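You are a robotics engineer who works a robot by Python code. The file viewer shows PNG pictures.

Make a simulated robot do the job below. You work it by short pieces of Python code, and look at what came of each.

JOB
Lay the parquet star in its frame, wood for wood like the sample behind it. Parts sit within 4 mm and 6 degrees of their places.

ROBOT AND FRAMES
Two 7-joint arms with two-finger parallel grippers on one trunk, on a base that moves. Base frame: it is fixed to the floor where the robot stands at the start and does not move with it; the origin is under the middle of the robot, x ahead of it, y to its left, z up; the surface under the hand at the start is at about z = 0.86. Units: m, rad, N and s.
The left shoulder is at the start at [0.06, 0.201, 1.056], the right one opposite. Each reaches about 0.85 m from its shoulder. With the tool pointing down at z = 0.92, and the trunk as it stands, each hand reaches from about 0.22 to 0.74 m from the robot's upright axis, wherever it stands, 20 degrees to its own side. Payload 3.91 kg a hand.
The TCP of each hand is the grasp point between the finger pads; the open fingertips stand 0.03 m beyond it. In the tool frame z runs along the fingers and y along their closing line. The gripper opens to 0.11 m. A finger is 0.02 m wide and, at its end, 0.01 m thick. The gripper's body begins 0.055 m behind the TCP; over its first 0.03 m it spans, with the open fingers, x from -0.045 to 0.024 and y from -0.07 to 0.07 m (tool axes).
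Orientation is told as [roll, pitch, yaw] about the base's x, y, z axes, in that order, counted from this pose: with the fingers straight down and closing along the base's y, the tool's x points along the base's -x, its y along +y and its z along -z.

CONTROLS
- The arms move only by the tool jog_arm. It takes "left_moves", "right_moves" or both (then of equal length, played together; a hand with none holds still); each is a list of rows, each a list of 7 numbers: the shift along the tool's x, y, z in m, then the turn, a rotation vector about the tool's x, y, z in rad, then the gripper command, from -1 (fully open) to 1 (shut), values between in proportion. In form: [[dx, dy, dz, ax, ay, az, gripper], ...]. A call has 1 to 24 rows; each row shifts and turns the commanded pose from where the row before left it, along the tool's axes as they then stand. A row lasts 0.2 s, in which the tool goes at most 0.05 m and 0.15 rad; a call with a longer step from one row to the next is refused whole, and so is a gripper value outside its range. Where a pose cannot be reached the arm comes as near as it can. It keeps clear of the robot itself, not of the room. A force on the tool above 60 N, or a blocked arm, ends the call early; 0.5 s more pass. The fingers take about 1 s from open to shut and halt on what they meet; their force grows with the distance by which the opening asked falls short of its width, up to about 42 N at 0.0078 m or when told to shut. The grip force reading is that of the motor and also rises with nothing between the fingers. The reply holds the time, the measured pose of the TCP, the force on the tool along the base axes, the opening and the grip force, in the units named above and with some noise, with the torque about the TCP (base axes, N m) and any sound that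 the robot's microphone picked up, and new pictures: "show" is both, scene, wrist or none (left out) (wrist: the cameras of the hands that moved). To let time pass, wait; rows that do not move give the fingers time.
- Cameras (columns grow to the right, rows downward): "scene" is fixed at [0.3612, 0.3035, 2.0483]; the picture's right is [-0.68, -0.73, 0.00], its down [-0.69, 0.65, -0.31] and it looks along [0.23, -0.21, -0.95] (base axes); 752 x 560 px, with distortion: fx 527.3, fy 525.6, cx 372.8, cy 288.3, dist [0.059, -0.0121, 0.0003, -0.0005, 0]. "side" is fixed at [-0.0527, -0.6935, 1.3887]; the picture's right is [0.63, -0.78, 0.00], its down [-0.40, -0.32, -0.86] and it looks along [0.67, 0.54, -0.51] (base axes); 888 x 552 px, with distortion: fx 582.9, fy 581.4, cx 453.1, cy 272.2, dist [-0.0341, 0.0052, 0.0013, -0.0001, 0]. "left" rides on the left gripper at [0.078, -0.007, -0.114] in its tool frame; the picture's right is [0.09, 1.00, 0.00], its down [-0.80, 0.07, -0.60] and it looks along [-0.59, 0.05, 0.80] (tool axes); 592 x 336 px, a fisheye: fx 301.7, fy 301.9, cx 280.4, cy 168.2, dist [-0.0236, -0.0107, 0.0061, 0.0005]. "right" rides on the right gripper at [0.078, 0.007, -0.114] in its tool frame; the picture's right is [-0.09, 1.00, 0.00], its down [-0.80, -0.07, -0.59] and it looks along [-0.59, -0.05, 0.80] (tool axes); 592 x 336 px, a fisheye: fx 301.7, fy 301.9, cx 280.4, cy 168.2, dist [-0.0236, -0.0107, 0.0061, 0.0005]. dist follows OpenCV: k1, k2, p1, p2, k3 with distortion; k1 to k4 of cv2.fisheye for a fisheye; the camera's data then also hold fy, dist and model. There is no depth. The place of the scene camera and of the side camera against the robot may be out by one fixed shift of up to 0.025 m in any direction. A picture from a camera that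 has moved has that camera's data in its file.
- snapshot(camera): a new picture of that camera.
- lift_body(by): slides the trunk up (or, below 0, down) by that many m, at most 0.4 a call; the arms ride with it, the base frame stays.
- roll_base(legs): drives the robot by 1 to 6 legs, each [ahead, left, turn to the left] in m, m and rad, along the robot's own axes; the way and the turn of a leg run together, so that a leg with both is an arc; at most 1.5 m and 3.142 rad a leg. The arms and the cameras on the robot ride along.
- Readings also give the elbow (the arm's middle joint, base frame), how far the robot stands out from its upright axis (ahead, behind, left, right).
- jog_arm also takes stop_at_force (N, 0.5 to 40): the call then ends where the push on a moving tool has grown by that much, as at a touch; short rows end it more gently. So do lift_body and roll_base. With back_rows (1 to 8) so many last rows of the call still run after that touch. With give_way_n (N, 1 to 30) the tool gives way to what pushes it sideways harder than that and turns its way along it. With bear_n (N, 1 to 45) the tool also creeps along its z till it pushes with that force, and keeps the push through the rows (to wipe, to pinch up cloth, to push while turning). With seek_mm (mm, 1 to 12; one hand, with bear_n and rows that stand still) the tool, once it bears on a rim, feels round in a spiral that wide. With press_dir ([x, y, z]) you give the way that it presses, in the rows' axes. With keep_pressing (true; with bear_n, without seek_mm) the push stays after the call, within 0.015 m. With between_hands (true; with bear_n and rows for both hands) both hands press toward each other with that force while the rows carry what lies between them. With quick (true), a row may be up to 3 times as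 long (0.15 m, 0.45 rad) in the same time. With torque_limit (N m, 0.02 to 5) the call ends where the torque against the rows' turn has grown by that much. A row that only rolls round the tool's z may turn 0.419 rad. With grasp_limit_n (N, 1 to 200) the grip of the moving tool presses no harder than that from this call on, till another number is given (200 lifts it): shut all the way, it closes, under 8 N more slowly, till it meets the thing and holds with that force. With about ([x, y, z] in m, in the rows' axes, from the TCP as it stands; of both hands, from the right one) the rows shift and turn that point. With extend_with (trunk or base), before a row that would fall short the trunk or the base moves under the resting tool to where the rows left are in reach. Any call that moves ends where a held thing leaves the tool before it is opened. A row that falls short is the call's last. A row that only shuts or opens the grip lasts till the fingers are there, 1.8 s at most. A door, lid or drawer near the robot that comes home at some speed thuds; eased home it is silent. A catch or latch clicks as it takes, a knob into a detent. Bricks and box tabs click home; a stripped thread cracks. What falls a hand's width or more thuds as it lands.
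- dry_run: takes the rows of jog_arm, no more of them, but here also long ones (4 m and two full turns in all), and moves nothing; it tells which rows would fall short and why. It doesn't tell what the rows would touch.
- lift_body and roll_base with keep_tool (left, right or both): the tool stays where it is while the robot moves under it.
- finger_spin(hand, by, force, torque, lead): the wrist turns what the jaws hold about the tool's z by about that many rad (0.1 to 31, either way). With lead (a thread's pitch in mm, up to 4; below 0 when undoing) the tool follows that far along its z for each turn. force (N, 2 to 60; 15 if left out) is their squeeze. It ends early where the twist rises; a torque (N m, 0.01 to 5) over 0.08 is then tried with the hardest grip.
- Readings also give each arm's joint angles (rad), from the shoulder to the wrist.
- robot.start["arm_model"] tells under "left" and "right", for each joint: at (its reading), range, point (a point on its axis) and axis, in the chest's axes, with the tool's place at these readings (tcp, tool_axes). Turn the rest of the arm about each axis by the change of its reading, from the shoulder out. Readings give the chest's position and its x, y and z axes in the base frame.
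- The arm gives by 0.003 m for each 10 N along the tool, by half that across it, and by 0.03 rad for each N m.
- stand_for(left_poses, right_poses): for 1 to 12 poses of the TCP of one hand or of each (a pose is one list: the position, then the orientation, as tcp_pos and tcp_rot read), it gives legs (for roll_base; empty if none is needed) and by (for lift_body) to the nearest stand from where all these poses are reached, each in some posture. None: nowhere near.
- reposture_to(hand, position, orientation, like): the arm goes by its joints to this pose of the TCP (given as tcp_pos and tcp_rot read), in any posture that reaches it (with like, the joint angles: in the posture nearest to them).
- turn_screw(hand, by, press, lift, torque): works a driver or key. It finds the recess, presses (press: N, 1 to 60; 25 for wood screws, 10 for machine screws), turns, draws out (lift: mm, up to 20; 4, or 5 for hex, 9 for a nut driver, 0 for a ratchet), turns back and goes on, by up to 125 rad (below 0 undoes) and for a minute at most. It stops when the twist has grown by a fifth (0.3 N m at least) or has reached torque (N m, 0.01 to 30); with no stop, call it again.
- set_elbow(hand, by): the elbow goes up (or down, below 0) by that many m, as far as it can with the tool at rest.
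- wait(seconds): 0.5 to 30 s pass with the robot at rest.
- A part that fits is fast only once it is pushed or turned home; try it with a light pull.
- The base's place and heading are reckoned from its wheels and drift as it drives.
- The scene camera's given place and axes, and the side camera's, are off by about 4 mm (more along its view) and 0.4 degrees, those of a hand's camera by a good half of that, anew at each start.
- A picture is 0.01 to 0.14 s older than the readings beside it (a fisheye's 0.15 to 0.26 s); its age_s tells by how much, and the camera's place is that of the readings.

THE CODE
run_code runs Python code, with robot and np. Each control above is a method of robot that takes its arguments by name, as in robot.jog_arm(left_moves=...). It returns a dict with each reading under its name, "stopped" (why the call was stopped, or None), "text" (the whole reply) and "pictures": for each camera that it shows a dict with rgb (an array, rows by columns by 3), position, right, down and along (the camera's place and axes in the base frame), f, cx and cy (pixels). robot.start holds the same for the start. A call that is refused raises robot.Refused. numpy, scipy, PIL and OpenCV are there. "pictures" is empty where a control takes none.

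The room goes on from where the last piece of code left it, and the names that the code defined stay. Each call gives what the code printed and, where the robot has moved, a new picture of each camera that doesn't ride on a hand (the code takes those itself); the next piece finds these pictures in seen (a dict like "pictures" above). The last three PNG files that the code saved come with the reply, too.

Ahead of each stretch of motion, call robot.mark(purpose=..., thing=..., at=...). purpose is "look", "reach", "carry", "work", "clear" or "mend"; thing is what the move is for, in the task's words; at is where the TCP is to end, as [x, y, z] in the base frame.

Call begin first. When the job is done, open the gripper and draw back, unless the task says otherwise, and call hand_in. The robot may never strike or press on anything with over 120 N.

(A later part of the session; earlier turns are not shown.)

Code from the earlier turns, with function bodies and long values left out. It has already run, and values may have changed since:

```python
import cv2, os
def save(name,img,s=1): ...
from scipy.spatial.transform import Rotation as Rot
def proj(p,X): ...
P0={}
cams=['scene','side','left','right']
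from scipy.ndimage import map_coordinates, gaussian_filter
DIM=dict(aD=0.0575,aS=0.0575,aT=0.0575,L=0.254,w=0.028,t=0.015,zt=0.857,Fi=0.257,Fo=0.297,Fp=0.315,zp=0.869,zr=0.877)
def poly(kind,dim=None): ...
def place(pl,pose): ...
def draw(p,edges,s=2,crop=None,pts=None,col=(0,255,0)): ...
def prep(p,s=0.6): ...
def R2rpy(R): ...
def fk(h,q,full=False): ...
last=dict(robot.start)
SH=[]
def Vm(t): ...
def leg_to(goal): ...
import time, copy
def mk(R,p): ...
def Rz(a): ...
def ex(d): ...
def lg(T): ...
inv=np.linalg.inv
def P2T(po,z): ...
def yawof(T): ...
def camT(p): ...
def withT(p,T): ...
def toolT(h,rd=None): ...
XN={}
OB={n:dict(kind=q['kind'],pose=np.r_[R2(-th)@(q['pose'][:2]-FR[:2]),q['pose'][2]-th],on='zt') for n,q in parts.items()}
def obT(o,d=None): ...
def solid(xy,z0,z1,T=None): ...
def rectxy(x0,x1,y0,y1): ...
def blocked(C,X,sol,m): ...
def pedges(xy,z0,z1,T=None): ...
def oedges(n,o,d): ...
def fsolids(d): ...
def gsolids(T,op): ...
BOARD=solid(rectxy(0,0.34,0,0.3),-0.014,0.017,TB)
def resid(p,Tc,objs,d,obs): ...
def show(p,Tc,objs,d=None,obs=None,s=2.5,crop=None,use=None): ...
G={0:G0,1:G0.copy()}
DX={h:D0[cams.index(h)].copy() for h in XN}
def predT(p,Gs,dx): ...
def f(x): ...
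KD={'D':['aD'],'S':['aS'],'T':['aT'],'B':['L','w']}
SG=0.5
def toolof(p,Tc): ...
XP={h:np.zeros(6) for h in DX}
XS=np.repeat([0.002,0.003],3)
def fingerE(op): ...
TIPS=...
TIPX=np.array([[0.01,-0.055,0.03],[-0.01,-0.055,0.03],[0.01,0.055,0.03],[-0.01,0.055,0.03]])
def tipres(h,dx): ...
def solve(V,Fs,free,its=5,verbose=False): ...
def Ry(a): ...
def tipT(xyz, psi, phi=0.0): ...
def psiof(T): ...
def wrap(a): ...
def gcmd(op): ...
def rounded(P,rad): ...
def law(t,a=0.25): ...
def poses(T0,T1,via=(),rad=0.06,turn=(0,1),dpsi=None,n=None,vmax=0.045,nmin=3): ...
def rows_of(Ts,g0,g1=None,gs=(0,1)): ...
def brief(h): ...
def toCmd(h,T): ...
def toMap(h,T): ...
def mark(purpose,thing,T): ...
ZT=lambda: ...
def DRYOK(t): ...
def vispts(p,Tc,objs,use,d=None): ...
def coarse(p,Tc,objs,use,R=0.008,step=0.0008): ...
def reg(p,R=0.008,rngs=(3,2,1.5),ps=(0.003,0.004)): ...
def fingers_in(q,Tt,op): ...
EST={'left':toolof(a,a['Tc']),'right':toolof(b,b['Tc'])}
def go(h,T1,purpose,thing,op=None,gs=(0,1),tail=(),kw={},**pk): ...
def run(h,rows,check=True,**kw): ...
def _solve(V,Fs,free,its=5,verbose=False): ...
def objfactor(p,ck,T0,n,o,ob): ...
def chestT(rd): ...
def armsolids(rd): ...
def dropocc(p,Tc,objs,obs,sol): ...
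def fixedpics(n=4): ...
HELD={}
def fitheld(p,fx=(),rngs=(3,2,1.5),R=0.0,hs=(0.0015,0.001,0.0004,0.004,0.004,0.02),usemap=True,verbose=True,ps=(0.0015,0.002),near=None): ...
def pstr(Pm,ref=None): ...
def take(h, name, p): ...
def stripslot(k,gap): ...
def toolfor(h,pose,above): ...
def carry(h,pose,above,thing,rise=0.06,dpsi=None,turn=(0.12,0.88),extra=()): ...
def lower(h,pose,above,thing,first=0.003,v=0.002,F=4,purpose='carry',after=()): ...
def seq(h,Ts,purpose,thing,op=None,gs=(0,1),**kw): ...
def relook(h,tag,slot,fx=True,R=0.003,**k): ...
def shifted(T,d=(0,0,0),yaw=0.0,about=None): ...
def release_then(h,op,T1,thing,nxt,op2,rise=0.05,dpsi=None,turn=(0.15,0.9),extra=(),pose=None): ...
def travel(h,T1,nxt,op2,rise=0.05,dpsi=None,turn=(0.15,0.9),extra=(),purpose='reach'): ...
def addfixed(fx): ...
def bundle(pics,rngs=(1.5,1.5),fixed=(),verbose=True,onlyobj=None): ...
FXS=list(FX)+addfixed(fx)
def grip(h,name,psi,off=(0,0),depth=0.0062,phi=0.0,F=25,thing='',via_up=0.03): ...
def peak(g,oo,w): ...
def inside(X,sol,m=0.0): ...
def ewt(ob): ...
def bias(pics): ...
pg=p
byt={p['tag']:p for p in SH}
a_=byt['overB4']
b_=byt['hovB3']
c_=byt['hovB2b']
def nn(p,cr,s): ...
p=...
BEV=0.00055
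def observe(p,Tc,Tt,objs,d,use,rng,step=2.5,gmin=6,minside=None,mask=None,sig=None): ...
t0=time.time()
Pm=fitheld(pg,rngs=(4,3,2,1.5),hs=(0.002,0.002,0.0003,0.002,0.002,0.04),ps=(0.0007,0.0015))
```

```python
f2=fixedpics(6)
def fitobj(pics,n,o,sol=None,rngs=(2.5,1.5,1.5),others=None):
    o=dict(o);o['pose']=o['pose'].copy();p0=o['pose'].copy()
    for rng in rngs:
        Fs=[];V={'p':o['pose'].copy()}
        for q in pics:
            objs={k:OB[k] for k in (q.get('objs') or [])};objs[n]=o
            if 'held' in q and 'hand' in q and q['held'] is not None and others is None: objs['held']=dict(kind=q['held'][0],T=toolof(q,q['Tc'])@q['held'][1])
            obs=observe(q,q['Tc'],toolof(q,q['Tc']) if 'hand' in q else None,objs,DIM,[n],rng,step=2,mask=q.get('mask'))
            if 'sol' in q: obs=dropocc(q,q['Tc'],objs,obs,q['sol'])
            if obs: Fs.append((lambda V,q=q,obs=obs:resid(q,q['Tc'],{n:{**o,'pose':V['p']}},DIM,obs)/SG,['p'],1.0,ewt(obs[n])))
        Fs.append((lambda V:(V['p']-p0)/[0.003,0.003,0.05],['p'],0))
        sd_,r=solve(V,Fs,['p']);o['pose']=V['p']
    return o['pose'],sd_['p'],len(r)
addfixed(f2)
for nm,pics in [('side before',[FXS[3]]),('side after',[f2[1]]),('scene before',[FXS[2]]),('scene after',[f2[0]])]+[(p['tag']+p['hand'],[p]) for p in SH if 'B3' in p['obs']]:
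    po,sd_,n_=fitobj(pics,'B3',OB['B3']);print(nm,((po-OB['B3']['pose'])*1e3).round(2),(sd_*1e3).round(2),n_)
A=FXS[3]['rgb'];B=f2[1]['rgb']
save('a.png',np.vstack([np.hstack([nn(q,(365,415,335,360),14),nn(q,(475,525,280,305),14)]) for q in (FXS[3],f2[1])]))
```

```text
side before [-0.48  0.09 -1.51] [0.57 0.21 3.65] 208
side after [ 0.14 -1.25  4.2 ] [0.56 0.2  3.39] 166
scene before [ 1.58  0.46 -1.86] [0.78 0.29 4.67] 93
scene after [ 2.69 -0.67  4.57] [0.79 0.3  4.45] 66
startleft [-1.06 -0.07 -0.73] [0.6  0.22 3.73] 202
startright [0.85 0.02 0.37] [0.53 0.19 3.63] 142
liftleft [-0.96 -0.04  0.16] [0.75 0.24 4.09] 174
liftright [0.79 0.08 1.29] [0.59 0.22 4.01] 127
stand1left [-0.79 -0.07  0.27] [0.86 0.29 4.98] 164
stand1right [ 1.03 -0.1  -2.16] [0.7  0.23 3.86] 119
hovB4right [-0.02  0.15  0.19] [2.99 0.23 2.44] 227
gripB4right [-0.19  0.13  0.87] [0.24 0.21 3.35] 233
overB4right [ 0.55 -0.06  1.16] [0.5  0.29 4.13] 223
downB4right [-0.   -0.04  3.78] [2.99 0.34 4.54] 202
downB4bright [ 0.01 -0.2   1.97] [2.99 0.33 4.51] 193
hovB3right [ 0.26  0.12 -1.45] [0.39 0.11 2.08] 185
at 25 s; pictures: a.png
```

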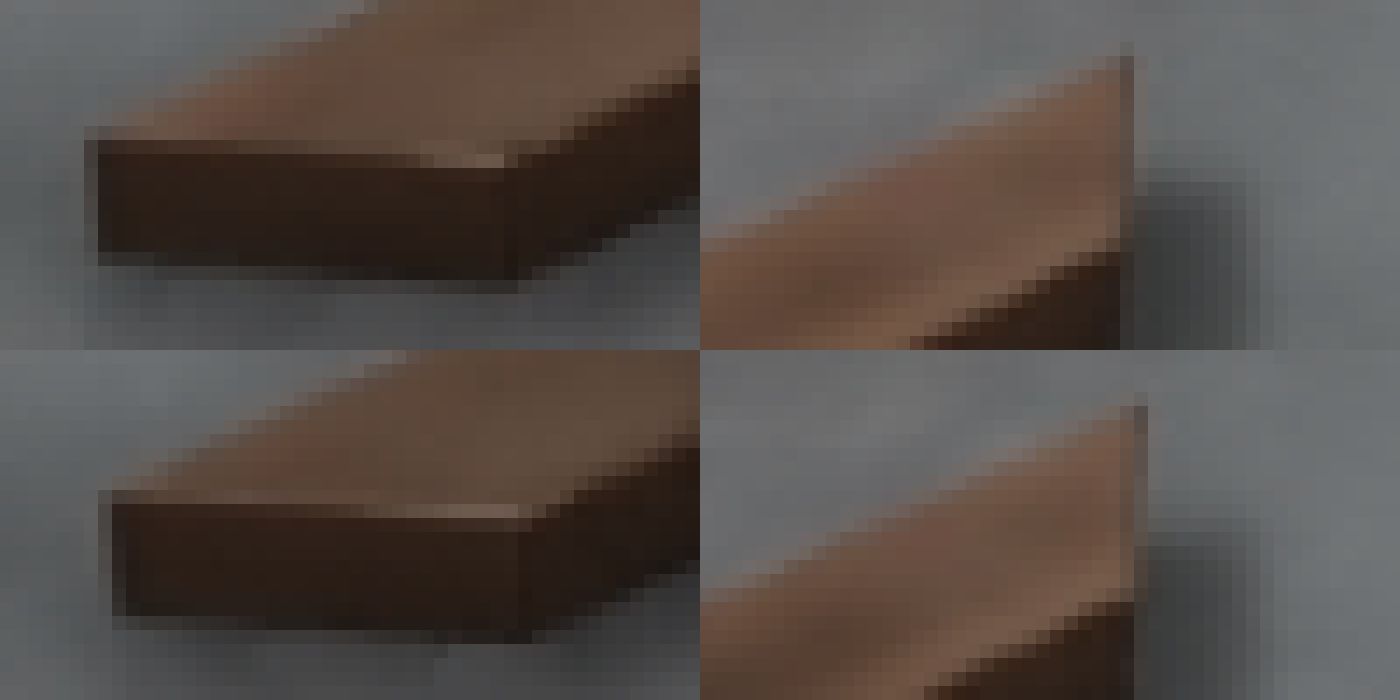

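```python
def withK(p,k):
    q=dict(p);q['f']=p['f']*(1+k[0]);q['fy']=p['fy']*(1+k[0]);q['cx']=p['cx']+k[1]*300;q['cy']=p['cy']+k[2]*300;return q
def testK(pics):
    V={k:np.array([v]) for k,v in DIM.items()};Fs=[];free=set(DIM)
    for n,o in OB.items(): V[n]=o['pose'].copy()
    for h in DX: V['X'+h]=DX[h].copy();free.add('X'+h);Fs.append((lambda V,h=h:(V['X'+h]-XP[h])/XS,['X'+h],0))
    for c in cams: V['K'+c]=np.zeros(3);free.add('K'+c);Fs.append((lambda V,c=c:V['K'+c]/0.02,['K'+c],0))
    for h in DX: Fs.append((lambda V,h=h:((proj(withT(withK(P0[h],V['K'+h]),XN[h]@ex(V['X'+h])),TIPX)-np.array(TIPS[h]))/1.2).ravel(),['X'+h,'K'+h],0))
    for k in G: V['G%d'%k]=np.r_[G[k][:2,3],yawof(G[k])]
    for i,p in enumerate(pics):
        hand='hand' in p;ck='c%d'%i if hand else p['name'];V[ck]=np.zeros(6);free.add(ck);T0=p['Tc'];kk='K'+(p['hand'] if hand else p['name'])
        for n,ob in p['obs'].items():
            if n=='held': continue
            o=OB.get(n);ks=['Fi','Fo','Fp','zp','zr','zt'] if n=='F' else KD[o['kind']]+['t',o['on']]
            Fs.append((lambda V,p=p,n=n,o=o,ob=ob,ks=ks,ck=ck,T0=T0,kk=kk:resid(withK(p,V[kk]),T0@ex(V[ck]),{} if n=='F' else {n:dict(kind=o['kind'],on=o['on'],pose=V[n])},{k:V[k][0] for k in ks},{n:ob})/SG,[ck,kk]+ks+([] if n=='F' else [n]),1.0,ewt(ob)))
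            if n!='F' and n not in free: free.add(n);Fs.append((lambda V,n=n,p0=V[n].copy():(V[n]-p0)/[0.003,0.003,0.05],[n],0))
        if hand:
            gk='G%d'%p['stand'];free.add(gk);Tr=camT(p);xk='X'+p['hand']
            Fs.append((lambda V,T0=T0,ck=ck,gk=gk,Tr=Tr,xk=xk:lg(inv(inv(P2T(V[gk],0))@Tr@ex(V[xk]))@T0@ex(V[ck]))/np.repeat([0.0008,0.0012],3),[ck,gk,xk],0))
    sd_,r=_solve(V,Fs,sorted(free),its=4)
    print(np.median(np.abs(r))*SG,{k:round(float(V[k][0])*1e3,2) for k in DIM})
    for c in cams: print(c,(V['K'+c]*[100,300,300]).round(2),(sd_['K'+c]*[100,300,300]).round(2))
    for h in DX: print(h,(V['X'+h]*1e3).round(2))
    return V
Vk=testK(FXS+SH)
```

```text
0.1621185030379052 {'aD': 58.18, 'aS': 58.18, 'aT': 58.66, 'L': 258.13, 'w': 29.63, 't': 16.35, 'zt': 858.84, 'Fi': 259.24, 'Fo': 299.25, 'Fp': 319.57, 'zp': 870.42, 'zr': 878.3}
scene [-0.66 -0.8   1.92] [1.46 1.04 2.24]
side [-0.83  0.89  5.04] [0.52 1.08 5.09]
left [-0.03  0.24 -0.14] [0.07 0.55 0.33]
right [-0.08 -0.37  0.18] [0.06 0.48 0.31]
left [-0.11 -0.27  5.43 -3.57  0.03 -7.99]
right [ 0.22 -2.11  0.32 -3.59 -0.32  0.16]
at 25 s; pictures: none, as the robot has not moved
```

```python
PH=dict(aD=0.0576,aS=0.0578,aT=0.0575,L=0.25765,w=0.02935,Fi=0.2593,t=0.016)
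def stripslot(k,gap):
    off=PH['Fi']/2-PH['w']/2-gap
    return {'right':np.array([0,-off,0]),'left':np.array([0,off,np.pi]),'far':np.array([off,0,np.pi/2]),'near':np.array([-off,0,-np.pi/2])}[k]
sl=stripslot('near',0.0008)
carry('right',sl,0.0205,'border strip',rise=0.06,turn=(0.15,0.85))
p=relook('right','overB3',sl,hs=(0.002,0.001,0.0005,0.004,0.01,0.02),R=0.004)
save('a.png',np.vstack([show(p,p['Tc'],p['all'],obs=p['obs'],s=2.5)[:600],draw(p,[],2.5)[:600]]))
q=p['fx'][1];save('b.png',np.hstack([show(q,q['Tc'],p['all'],obs=q['obs'],s=6,crop=(205,335,200,320),use=['F','held','B4p']),draw(q,[],6,(205,335,200,320))]))
```

```text
right t 28.9 stop None err [-0.1 -0.5  1.7  7.6 -7.3  0.2] F [0.3, -0.1, -1.4] op 0.0289 gf 33.5 q [-0.068, 0.675, 0.325, 2.206, -0.981, 0.656, -0.581] trunk [-0.571, 0.019]
overB3 cam [-1.1 -0.6  2.7] [-1.3 -1.5 -0.2] held d [-0.01  0.29 -0.01] [ 1.  -6.8  0.5] sd [0.18 0.17 0.4  3.95 4.74 1.82] n {'F': 294, 'B4p': 208, 'held': 120} med 0.31
xy [-0.15  1.13] mm yaw -0.6 mrad, 22.6 over floor, tilt [-6.9 -8.4]
at 29 s; pictures: scene, side, a.png, b.png
```

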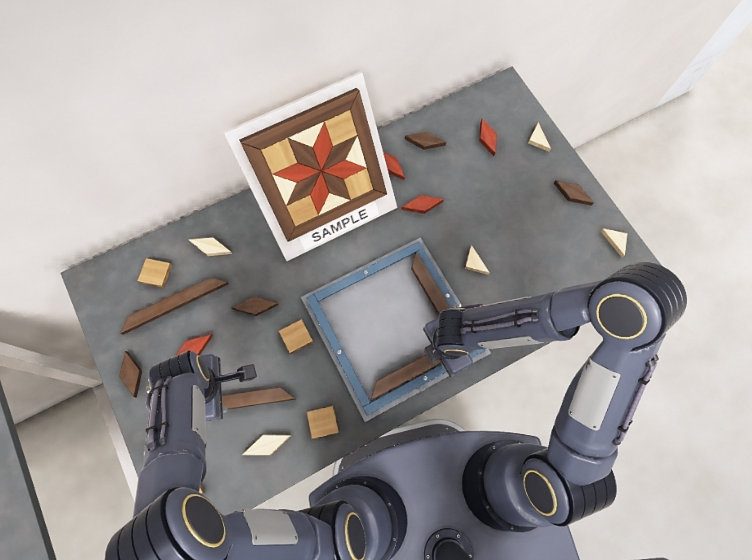

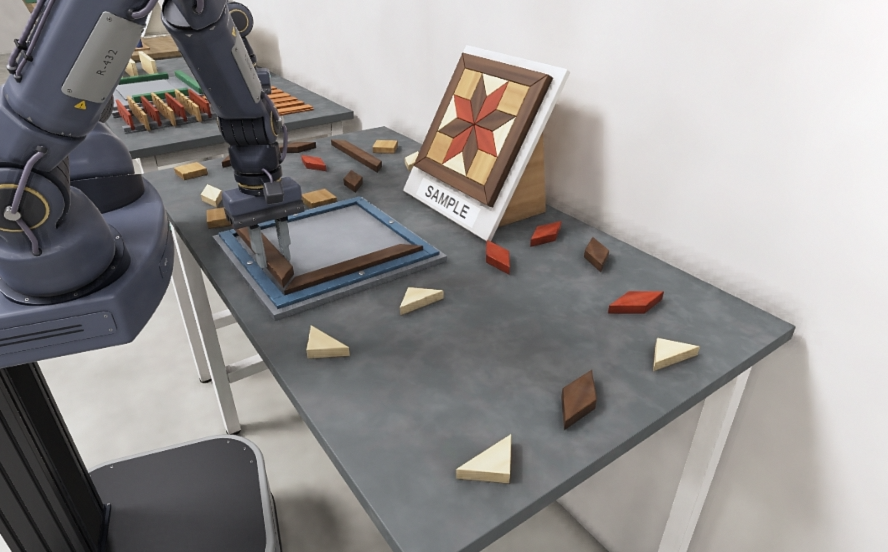

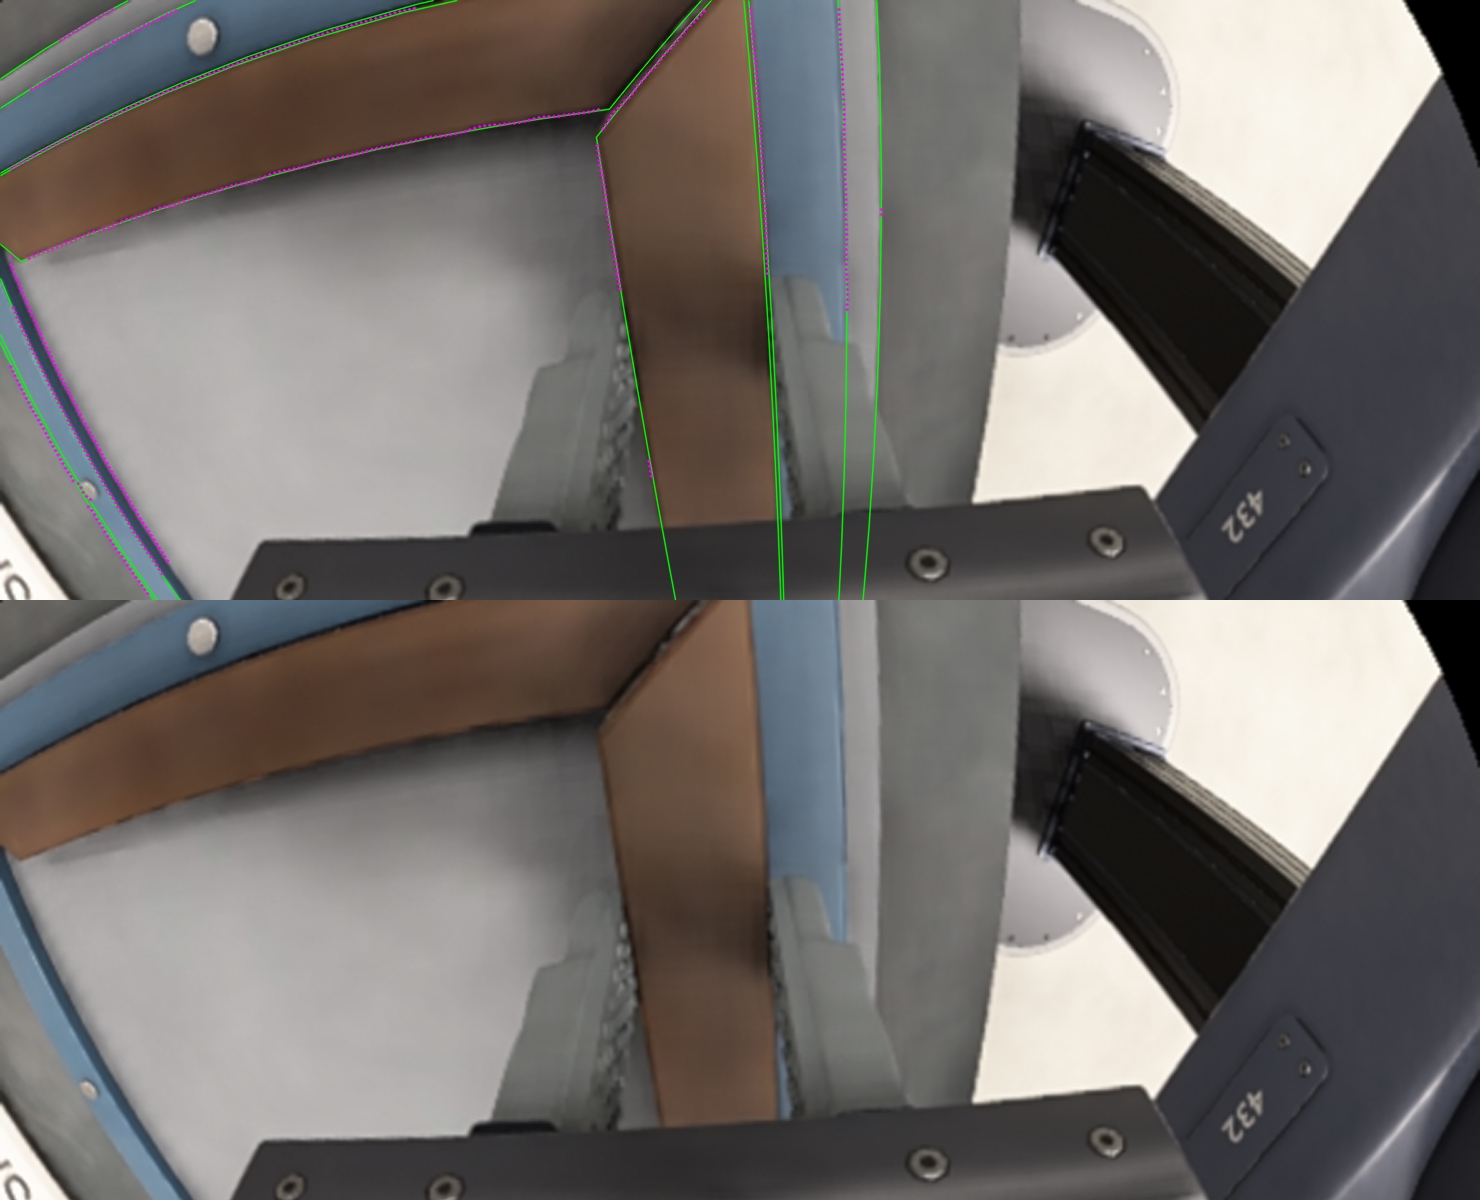

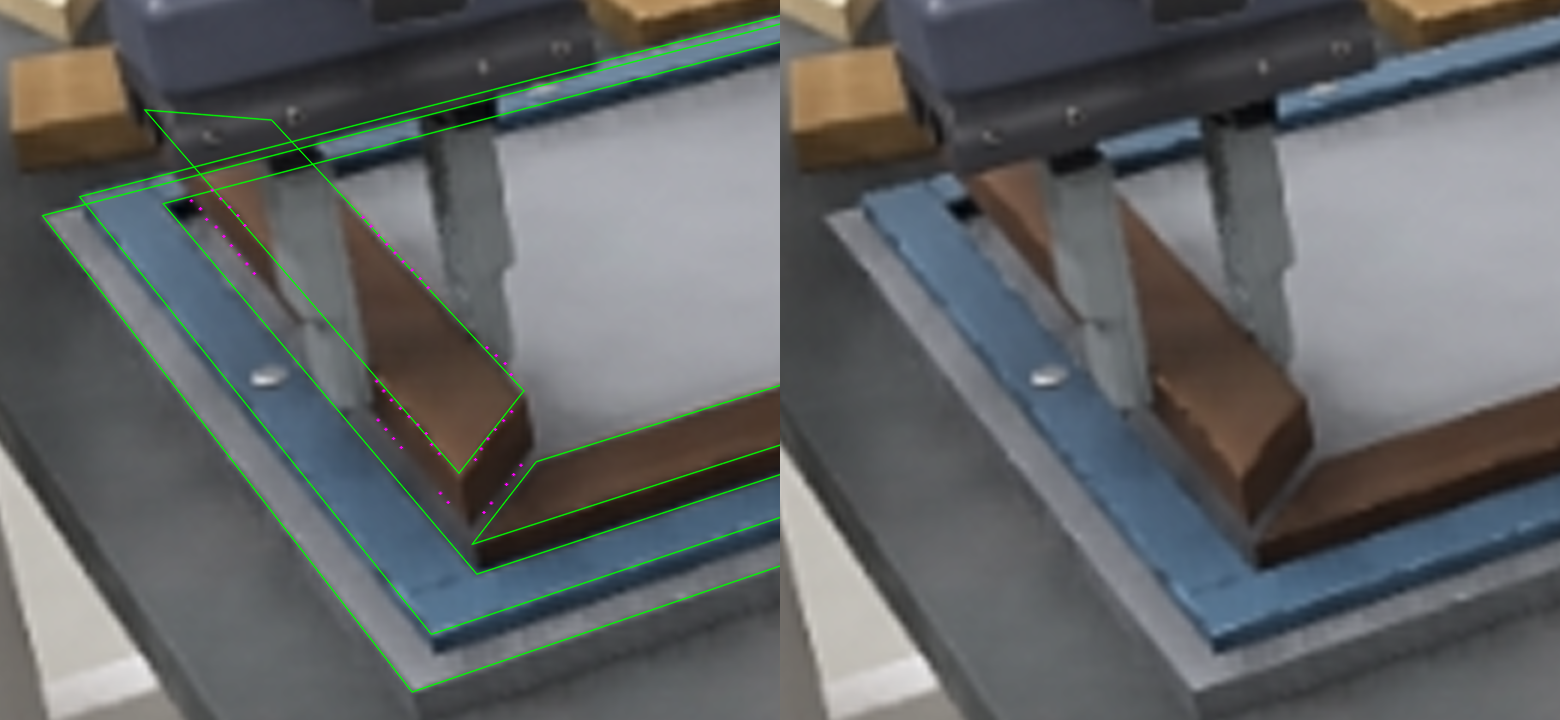

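```python
def fitheld(p,fx=(),rngs=(3,2,1.5),R=0.0,hs=(0.0015,0.001,0.0004,0.004,0.004,0.02),verbose=True,ps=(0.0015,0.002),loose=(),ns=(0.0003,0.0003,0.004),far=0.5):
    h=p['hand'];hd=HELD.get(h);Tp=p['Tc'].copy();T=Tp.copy()
    if hd: kind=hd['kind'];H0=hd['H'].copy();H=H0.copy()
    use=['F']+p['objs'];fr_=[n for n in p['objs'] if OB[n]['on']=='zp' or n in loose];p0={n:OB[n]['pose'].copy() for n in fr_}
    stat={n:OB[n] for n in p['objs']}
    if R: T[:3,3]-=coarse(p,T,stat,use,R,0.0005)
    sol=armsolids(p['rd']) if fx else []
    mkobjs=lambda T_,H_:{**stat,'held':dict(kind=kind,T=toolof(p,T_)@H_)}
    for rng in rngs:
        objs=mkobjs(T,H) if hd else stat
        obs=observe(p,T,toolof(p,T),objs,DIM,use+(['held'] if hd else []),rng,step=2);V={'c':np.zeros(6)};Fs=[]
        for n,ob in obs.items():
            if n=='held': Fs.append((lambda V,ob=ob:resid(p,T,mkobjs(T,H@ex(V['h'])),DIM,{'held':ob})/SG,['h'],1.0,ewt(ob)))
            elif n in fr_:
                V[n]=OB[n]['pose'].copy();s_=np.array((0.002,0.002,0.04) if n in loose else ns)
                Fs.append((lambda V,n=n,ob=ob:resid(p,T@ex(V['c']),{n:{**OB[n],'pose':V[n]}},DIM,{n:ob})/SG,['c',n],1.0,ewt(ob)))
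                Fs.append((lambda V,n=n,s_=s_:(V[n]-p0[n])/s_,[n],0))
            else: Fs.append((lambda V,n=n,ob=ob:resid(p,T@ex(V['c']),stat,DIM,{n:ob})/SG,['c'],1.0,ewt(ob)*(1.0 if n=='F' else far)))
        Fs.append((lambda V:lg(inv(Tp)@T@ex(V['c']))/np.repeat(ps,3),['c'],0))
        if hd:
            V['h']=np.zeros(6)
            for q in fx:
                q['obs']=dropocc(q,q['Tc'],objs,observe(q,q['Tc'],None,objs,DIM,['held'],min(rng,2),step=2),sol)
                if q['obs']: Fs.append((lambda V,q=q:resid(q,q['Tc'],mkobjs(T@ex(V['c']),H@ex(V['h'])),DIM,q['obs'])/SG,['c','h'],1.0,ewt(q['obs']['held'])*0.5))
            def pri(V):
                A=H@ex(V['h']);return np.r_[A[:3,3]-H0[:3,3],Rot.from_matrix(A[:3,:3]@H0[:3,:3].T).as_rotvec()]/np.array(hs)
            Fs.append((pri,['h'],0))
        sd_,r=solve(V,Fs,list(V));T=T@ex(V['c'])
        if hd: H=H@ex(V['h'])
        for n in fr_:
            if n in V: OB[n]['pose']=V[n]
    p['Tc']=T;p['obs']=obs;EST[h]=toolof(p,T);p['all']=mkobjs(T,H) if hd else stat;p['sd']=sd_
    if verbose:
        print(p['tag'],'cam',((T[:3,3]-Tp[:3,3])*1e3).round(1),(Rot.from_matrix(T[:3,:3]@Tp[:3,:3].T).as_rotvec()*1e3).round(1),'n',len(r),'med',(np.median(np.abs(r))*SG).round(2))
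        mv={n:((OB[n]['pose']-p0[n])*1e3).round(1).tolist() for n in fr_ if np.abs((OB[n]['pose']-p0[n])/[1,1,20]).max()>0.00012}
        if mv: print('  moved',mv)
    if hd:
        p['held']=(kind,H.copy());hd['H']=H
        if verbose: print('  held d',((H[:3,3]-H0[:3,3])*1e3).round(2),(Rot.from_matrix(H[:3,:3]@H0[:3,:3].T).as_rotvec()*1e3).round(1),'sd',(sd_['h']*1e3).round(2),'n',len(obs.get('held',[])))
        return EST[h]@H
def sep(P,Q):
    # clearance of two convex outlines (below 0: overlap)
    best=-1
    for A,B in ((P,Q),(Q,P)):
        nx=np.roll(A,-1,0);N=np.c_[nx[:,1]-A[:,1],A[:,0]-nx[:,0]];N/=np.linalg.norm(N,axis=1)[:,None]
        best=max(best,((B@N.T).min(0)-(N*A).sum(1)).max())
    return best
def outline(n): return place(poly(OB[n]['kind'],PH),OB[n]['pose'])
def gaps(kind,pose,skip=(),lim=0.004):
    P=place(poly(kind,PH),pose);g={}
    for n,o in OB.items():
        if o['on']=='zp' and n not in skip:
            s_=sep(P,outline(n))
            if s_<lim: g[n]=round(s_*1e3,2)
    for k,v in dict(far=P[:,0].max(),near=-P[:,0].min(),left=P[:,1].max(),right=-P[:,1].min()).items():
        if PH['Fi']/2-v<lim: g[k]=round((PH['Fi']/2-v)*1e3,2)
    return {k:float(v) for k,v in g.items()}
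def ppose(Pm): return np.r_[Pm[:2,3],yawof(Pm)]
Pm=fitheld(p,p['fx'],hs=(0.002,0.001,0.0005,0.004,0.01,0.02),ns=(0.001,0.001,0.008));print(pstr(Pm,sl),gaps('B',ppose(Pm)))
print('B4p',(OB['B4p']['pose']-stripslot('right',0))*1e3,gaps('B',OB['B4p']['pose'],['B4p']))
for n,ob in p['obs'].items():
    r=resid(p,p['Tc'],p['all'],DIM,{n:ob});print(n,[(int(i),int((ob[:,0]==i).sum()),int(np.median(ob[ob[:,0]==i,6])),round(float(np.median(r[ob[:,0]==i])),2)) for i in np.unique(ob[:,0])])
save('a.png',np.vstack([draw(p,[],7,(90,360,0,75)),show(p,p['Tc'],p['all'],s=7,crop=(90,360,0,75),obs=p['obs'])]))
```

```text
overB3 cam [-0.1 -0.8 -0.4] [ 0.8 -0.9  1.3] n 737 med 0.17
  moved {'B4p': [0.6, -0.8, 1.2]}
  held d [-1.06 -0.19 -0.12] [0.5 0.1 2.1] sd [0.2  0.2  0.42 3.97 5.25 2.1 ] n 119
xy [-0.13  1.56] mm yaw -1.3 mrad, 22.4 over floor, tilt [-8.3 -9.2] {'B4p': 2.02, 'near': 0.49, 'left': -0.75, 'right': 2.4}
B4p [ 0.55919837  0.2638703  -1.18699527] {'far': 0.28, 'near': 1.37, 'right': 0.11}
F [(1, 61, 1, 0.01), (2, 34, 1, 0.03), (3, 54, 3, -0.27), (11, 62, 0, -0.55), (15, 68, 2, 0.15), (17, 4, 4, 0.05), (18, 13, 4, -0.1)]
B4p [(0, 1, 3, -0.27), (1, 119, 1, -0.17), (3, 87, 1, -0.13)]
held [(0, 33, 0, 0.06), (1, 32, 1, -0.09), (3, 54, 1, -0.06)]
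at 29 s; pictures: a.png
```

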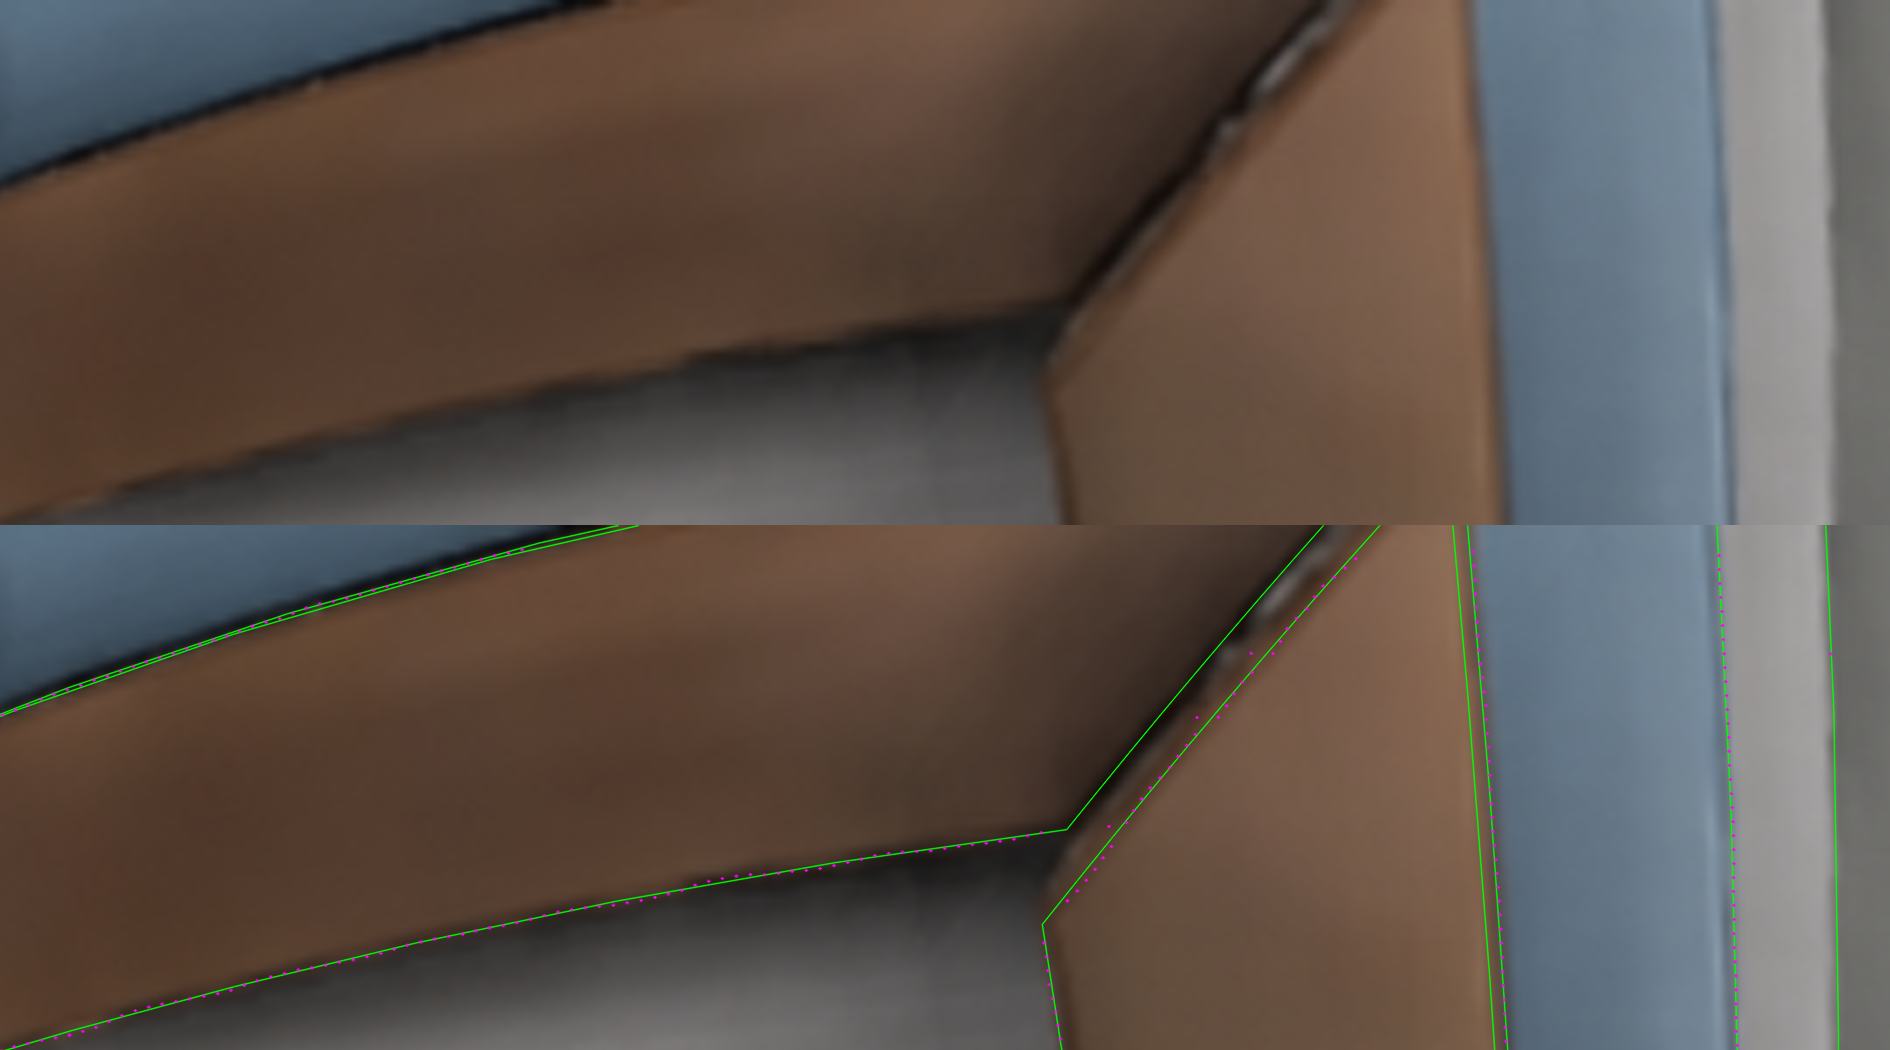

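```python
HELD['right']['H'][0,3]+=0.00055
sl=stripslot('near',0.0009)+[0,0,-0.003]
r=lower('right',sl,0.001,'border strip',first=0.004,v=0.0025,F=3)
print(last['right_wrist_torque'])
p=relook('right','downB3',sl,hs=(0.0002,0.0003,0.0005,0.004,0.02,0.01),R=0.002);print(gaps('B',ppose(EST['right']@HELD['right']['H'])))
save('a.png',np.vstack([draw(p,[],5,(0,360,0,130)),show(p,p['Tc'],p['all'],s=5,crop=(0,360,0,130),obs=p['obs'])]))
q=p['fx'][1];save('b.png',np.hstack([show(q,q['Tc'],p['all'],obs=q['obs'],s=6,crop=(205,335,200,320),use=['F','held','B4p']),draw(q,[],6,(205,335,200,320))]))
```

```text
>> stopped in row 8 (right hand) the force on the tool changed by as much as was asked; the commanded pose now lies on the row's line, as far along as the tool got
STOPPED stopped in row 8 (right hand): the force on the tool changed by as much as was asked; the commanded pose now lies on the row's line, as far along as the tool got
right t 31.0 stop stopped in row 8 (right hand): the force on the tool changed by as much as was asked; the commanded pose now lies on the row's line, as far along as the tool got err [ 0. -0.  0.  0. -0. -0.] F [-0.1, 0.3, -0.9] op 0.0289 gf 34.3 q [-0.084, 0.716, 0.29, 2.201, -1.025, 0.637, -0.548] trunk [-0.571, 0.019]
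[-0.01, 0.04, 0.02]
downB3 cam [-1.2 -1.4  1.1] [-0.7 -0.3 -0.3] n 711 med 0.16
  moved {'B4p': [0.0, -0.2, 0.6]}
  held d [-0.04  0.03  0.07] [ 0.2 10.5  0.1] sd [0.15 0.17 0.42 3.93 5.   1.75] n 116
xy [-0.57 -1.32] mm yaw -1.8 mrad, 6.7 over floor, tilt [ 2.5 11.4]
{'B4p': 0.6, 'near': -0.29, 'left': 2.08, 'right': -0.42}
at 31 s; pictures: scene, side, a.png, b.png
```

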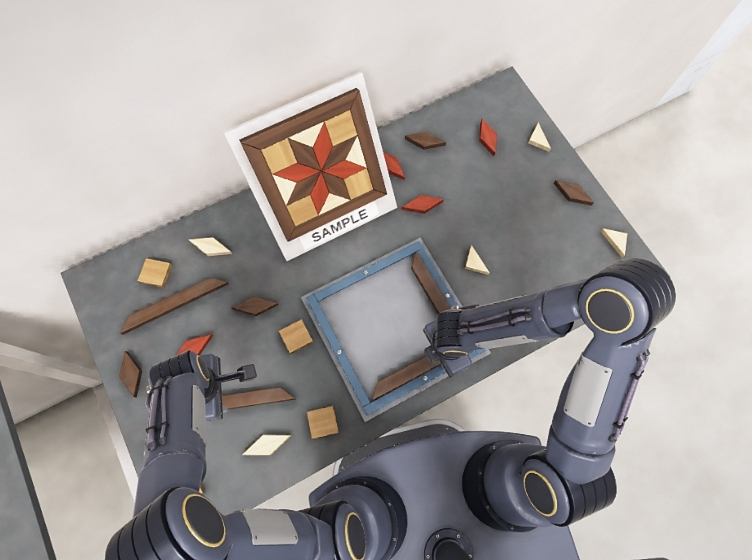

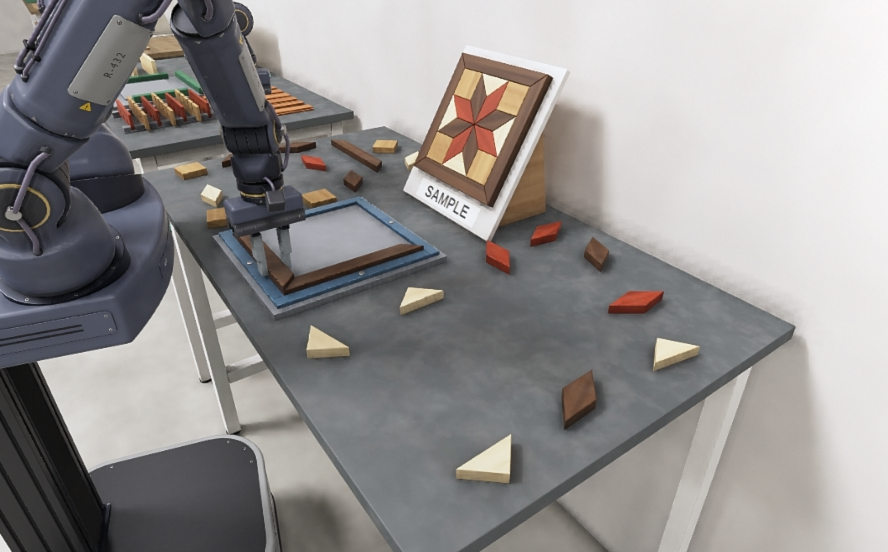

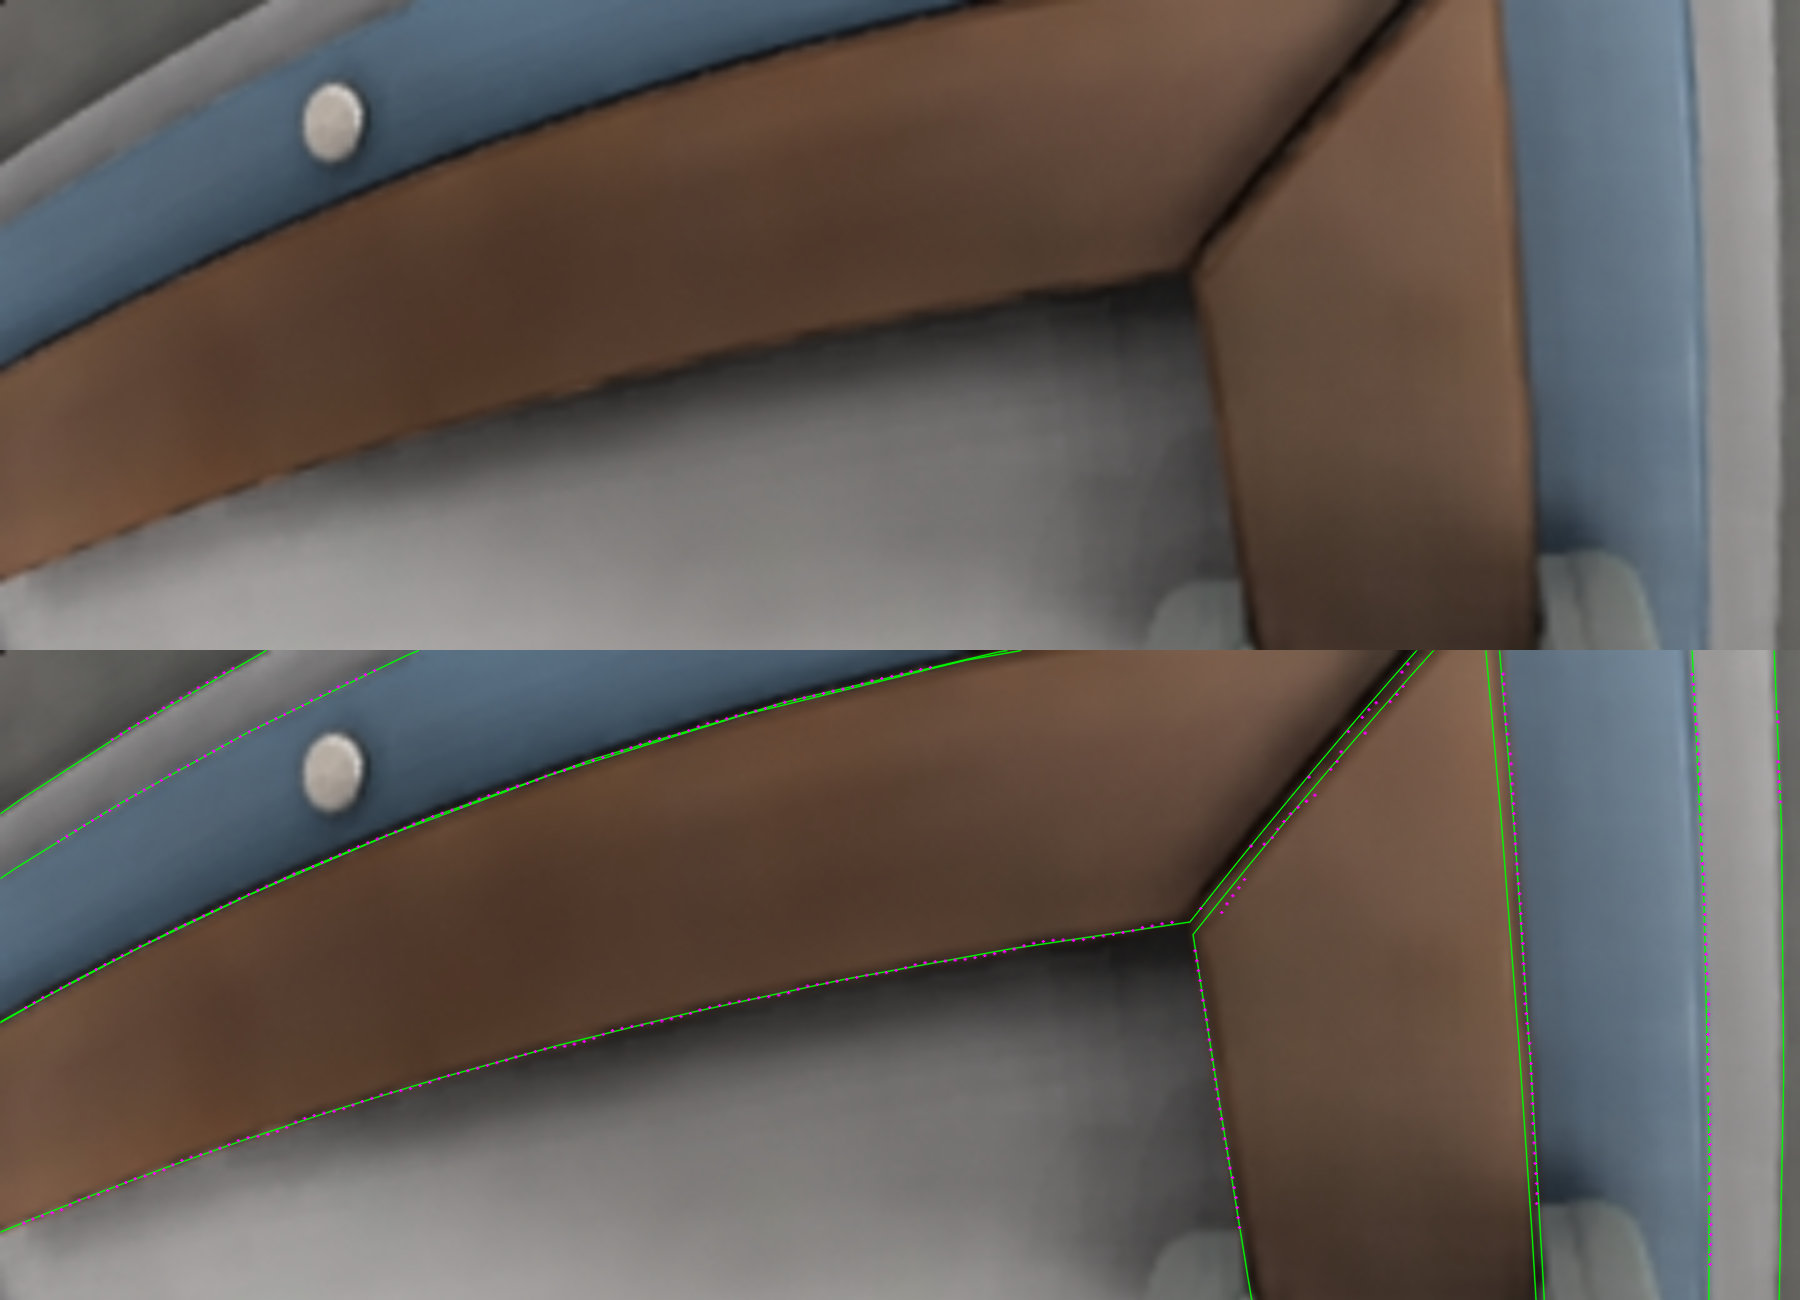

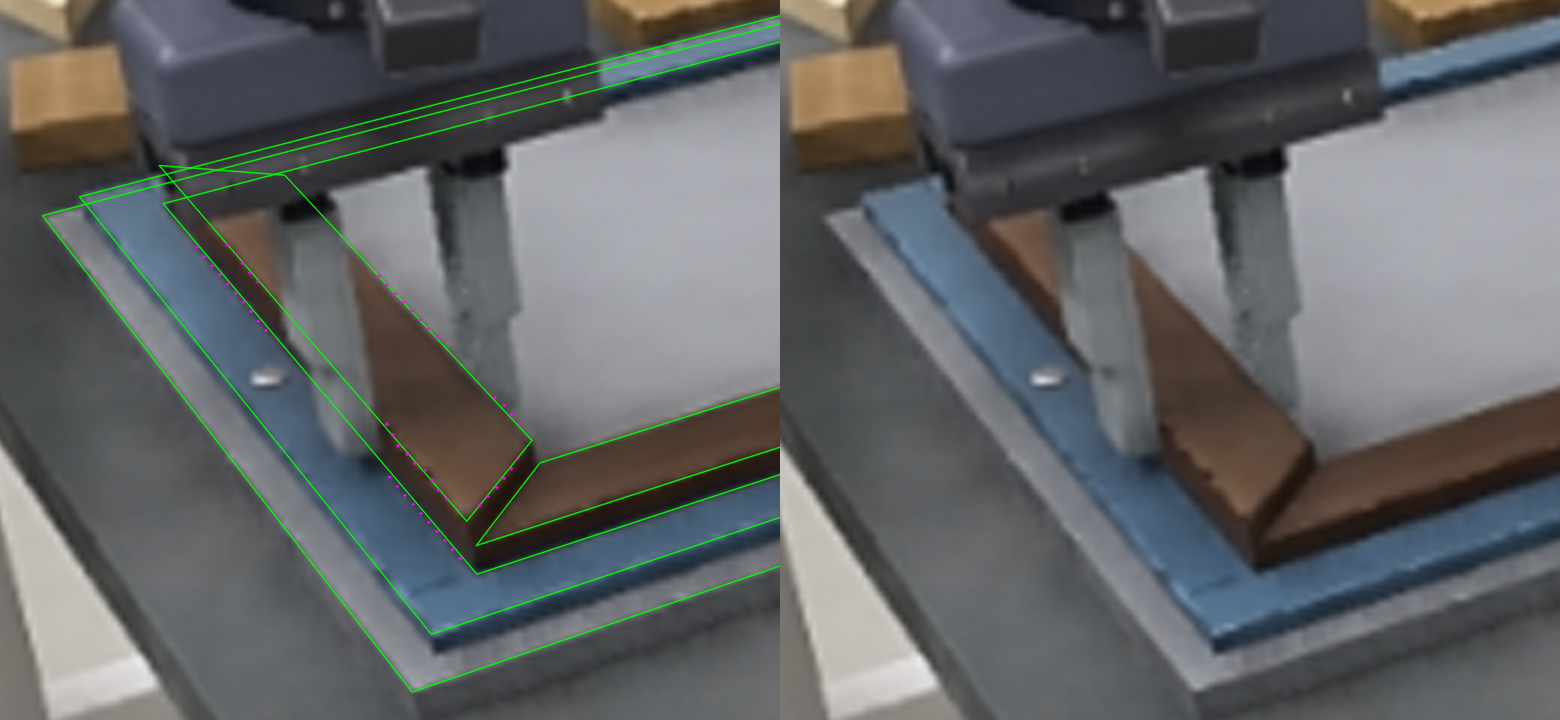

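```python
np.set_printoptions(suppress=True,linewidth=200)
def report(ps):
    f_=lambda T:np.r_[(T[:3,3]*1e3).round(1),(R2rpy(T[:3,:3])*1e3).round(1)]
    for p in ps:
        h=p['hand'];Gi=inv(G[p['stand']]);pf,Rf=fk(h,np.array(p['rd'][h+'_joint angles']))
        print(p['tag'],'\n vis',f_(toolof(p,p['Tc'])),'\n rd ',f_(Gi@toolT(h,p['rd'])),'\n pic',f_(Gi@camT(p)@inv(XN[h])),'\n cmd',f_(Gi@p['cmd']),'\n fk ',f_(Gi@chestT(p['rd'])@mk(Rf,pf)))
report(SH[-4:])
p1=SH[-2];H1=p1['held'][1].copy();H1[0,3]+=0.00055;T=P2T(sl,DIM['zp']+0.001)@inv(H1);print('aim',(T[:3,3]*1e3).round(1),(R2rpy(T[:3,:3])*1e3).round(1))
```

```text
hovB2b 
 vis [  11.5  383.5 1013.4    1.6    0.  1218.4] 
 rd  [  12.4  383.4 1013.3    1.     3.  1218.6] 
 pic [  11.4  384.5 1012.8    2.    -0.3 1218. ] 
 cmd [  12.3  382.8 1012.9    0.     0.  1220.7] 
 fk  [  10.9  383.4 1016.4   -0.3    1.7 1216.8]
gripB3 
 vis [   1.  -323.9  896.2   -1.8    5.4   66.5] 
 rd  [  -0.4 -324.5  896.3   -2.     4.    67.6] 
 pic [   0.9 -324.   896.     0.8    1.5   65.9] 
 cmd [  -0.4 -322.5  897.6   -4.7    8.9   66.1] 
 fk  [  -1.1 -323.9  898.6   -2.     2.9   65.1]
overB3 
 vis [-114.6  -53.6  930.1   -8.4    1.7 1563.2] 
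 rd  [-115.1  -52.5  927.6   -6.     0.  1561.6] 
 pic [-113.6  -52.2  927.8   -6.     1.2 1562.1] 
 cmd [-115.6  -52.5  929.3    1.6    7.3 1561.8] 
 fk  [-115.1  -52.2  930.3   -8.2    0.8 1560.3]
downB3 
 vis [-114.7  -55.6  915.     2.4   11.9 1559.9] 
 rd  [-115.   -54.7  914.2    4.    12.  1559.6] 
 pic [-113.6  -54.1  913.9    2.6   11.2 1560.2] 
 cmd [-115.   -54.7  914.2    4.    12.  1559.6] 
 fk  [-115.6  -53.9  916.9    0.5   13.2 1563.4]
aim [-114.2  -54.3  909.2] [  -0.2   11.  1561.6]
at 31 s; pictures: none, as the robot has not moved
```

```python
T0=EST['right'].copy();Ts=[T0,shifted(T0,(0.0004,0.0007,0.0002)),shifted(T0,(0.0008,0.0013,0.0))]
for dz in (-0.0015,-0.003,-0.0045,-0.0056): Ts.append(shifted(T0,(0.0008,0.0013,dz)))
r=seq('right',Ts,'mend','border strip',stop_at_force=5);print(last['right_wrist_torque']);aim=EST['right'].copy()
p=relook('right','downB3b',sl,hs=(0.0001,0.0003,0.0005,0.004,0.02,0.01),R=0.002);print(gaps('B',ppose(EST['right']@HELD['right']['H'])))
print('tool - aim',((EST['right']-aim)[:3,3]*1e3).round(2),(Rot.from_matrix(EST['right'][:3,:3]@aim[:3,:3].T).as_rotvec()*1e3).round(1))
q=p['fx'][1];save('b.png',np.hstack([show(q,q['Tc'],p['all'],obs=q['obs'],s=6,crop=(205,335,200,320),use=['F','held','B4p']),draw(q,[],6,(205,335,200,320))]))
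```

```text
right t 32.4 stop None err [-0.9  0.1 -1.7  3.  -7.  -2. ] F [-0.1, -1.0, 2.3] op 0.0289 gf 33.1 q [-0.087, 0.731, 0.283, 2.196, -1.035, 0.623, -0.539] trunk [-0.571, 0.019]
[0.29, -0.04, -0.04]
downB3b cam [ 1.2 -1.9  1.1] [-1.1 -2.2 -0. ] n 662 med 0.16
  moved {'B4p': [0.0, -0.3, 0.8]}
  held d [ 0.03  0.05 -0.09] [ 0.6 -0.6  0.4] sd [0.09 0.17 0.42 3.93 4.81 1.79] n 117
xy [0.62 0.4 ] mm yaw -0.2 mrad, 3.9 over floor, tilt [-0.3  5.2]
{'B4p': 1.13, 'near': 1.1, 'left': 0.38, 'right': 1.27}
tool - aim [0.47 0.24 2.39] [ 5.6 -2.1  2. ]
at 32 s; pictures: scene, side, b.png
```

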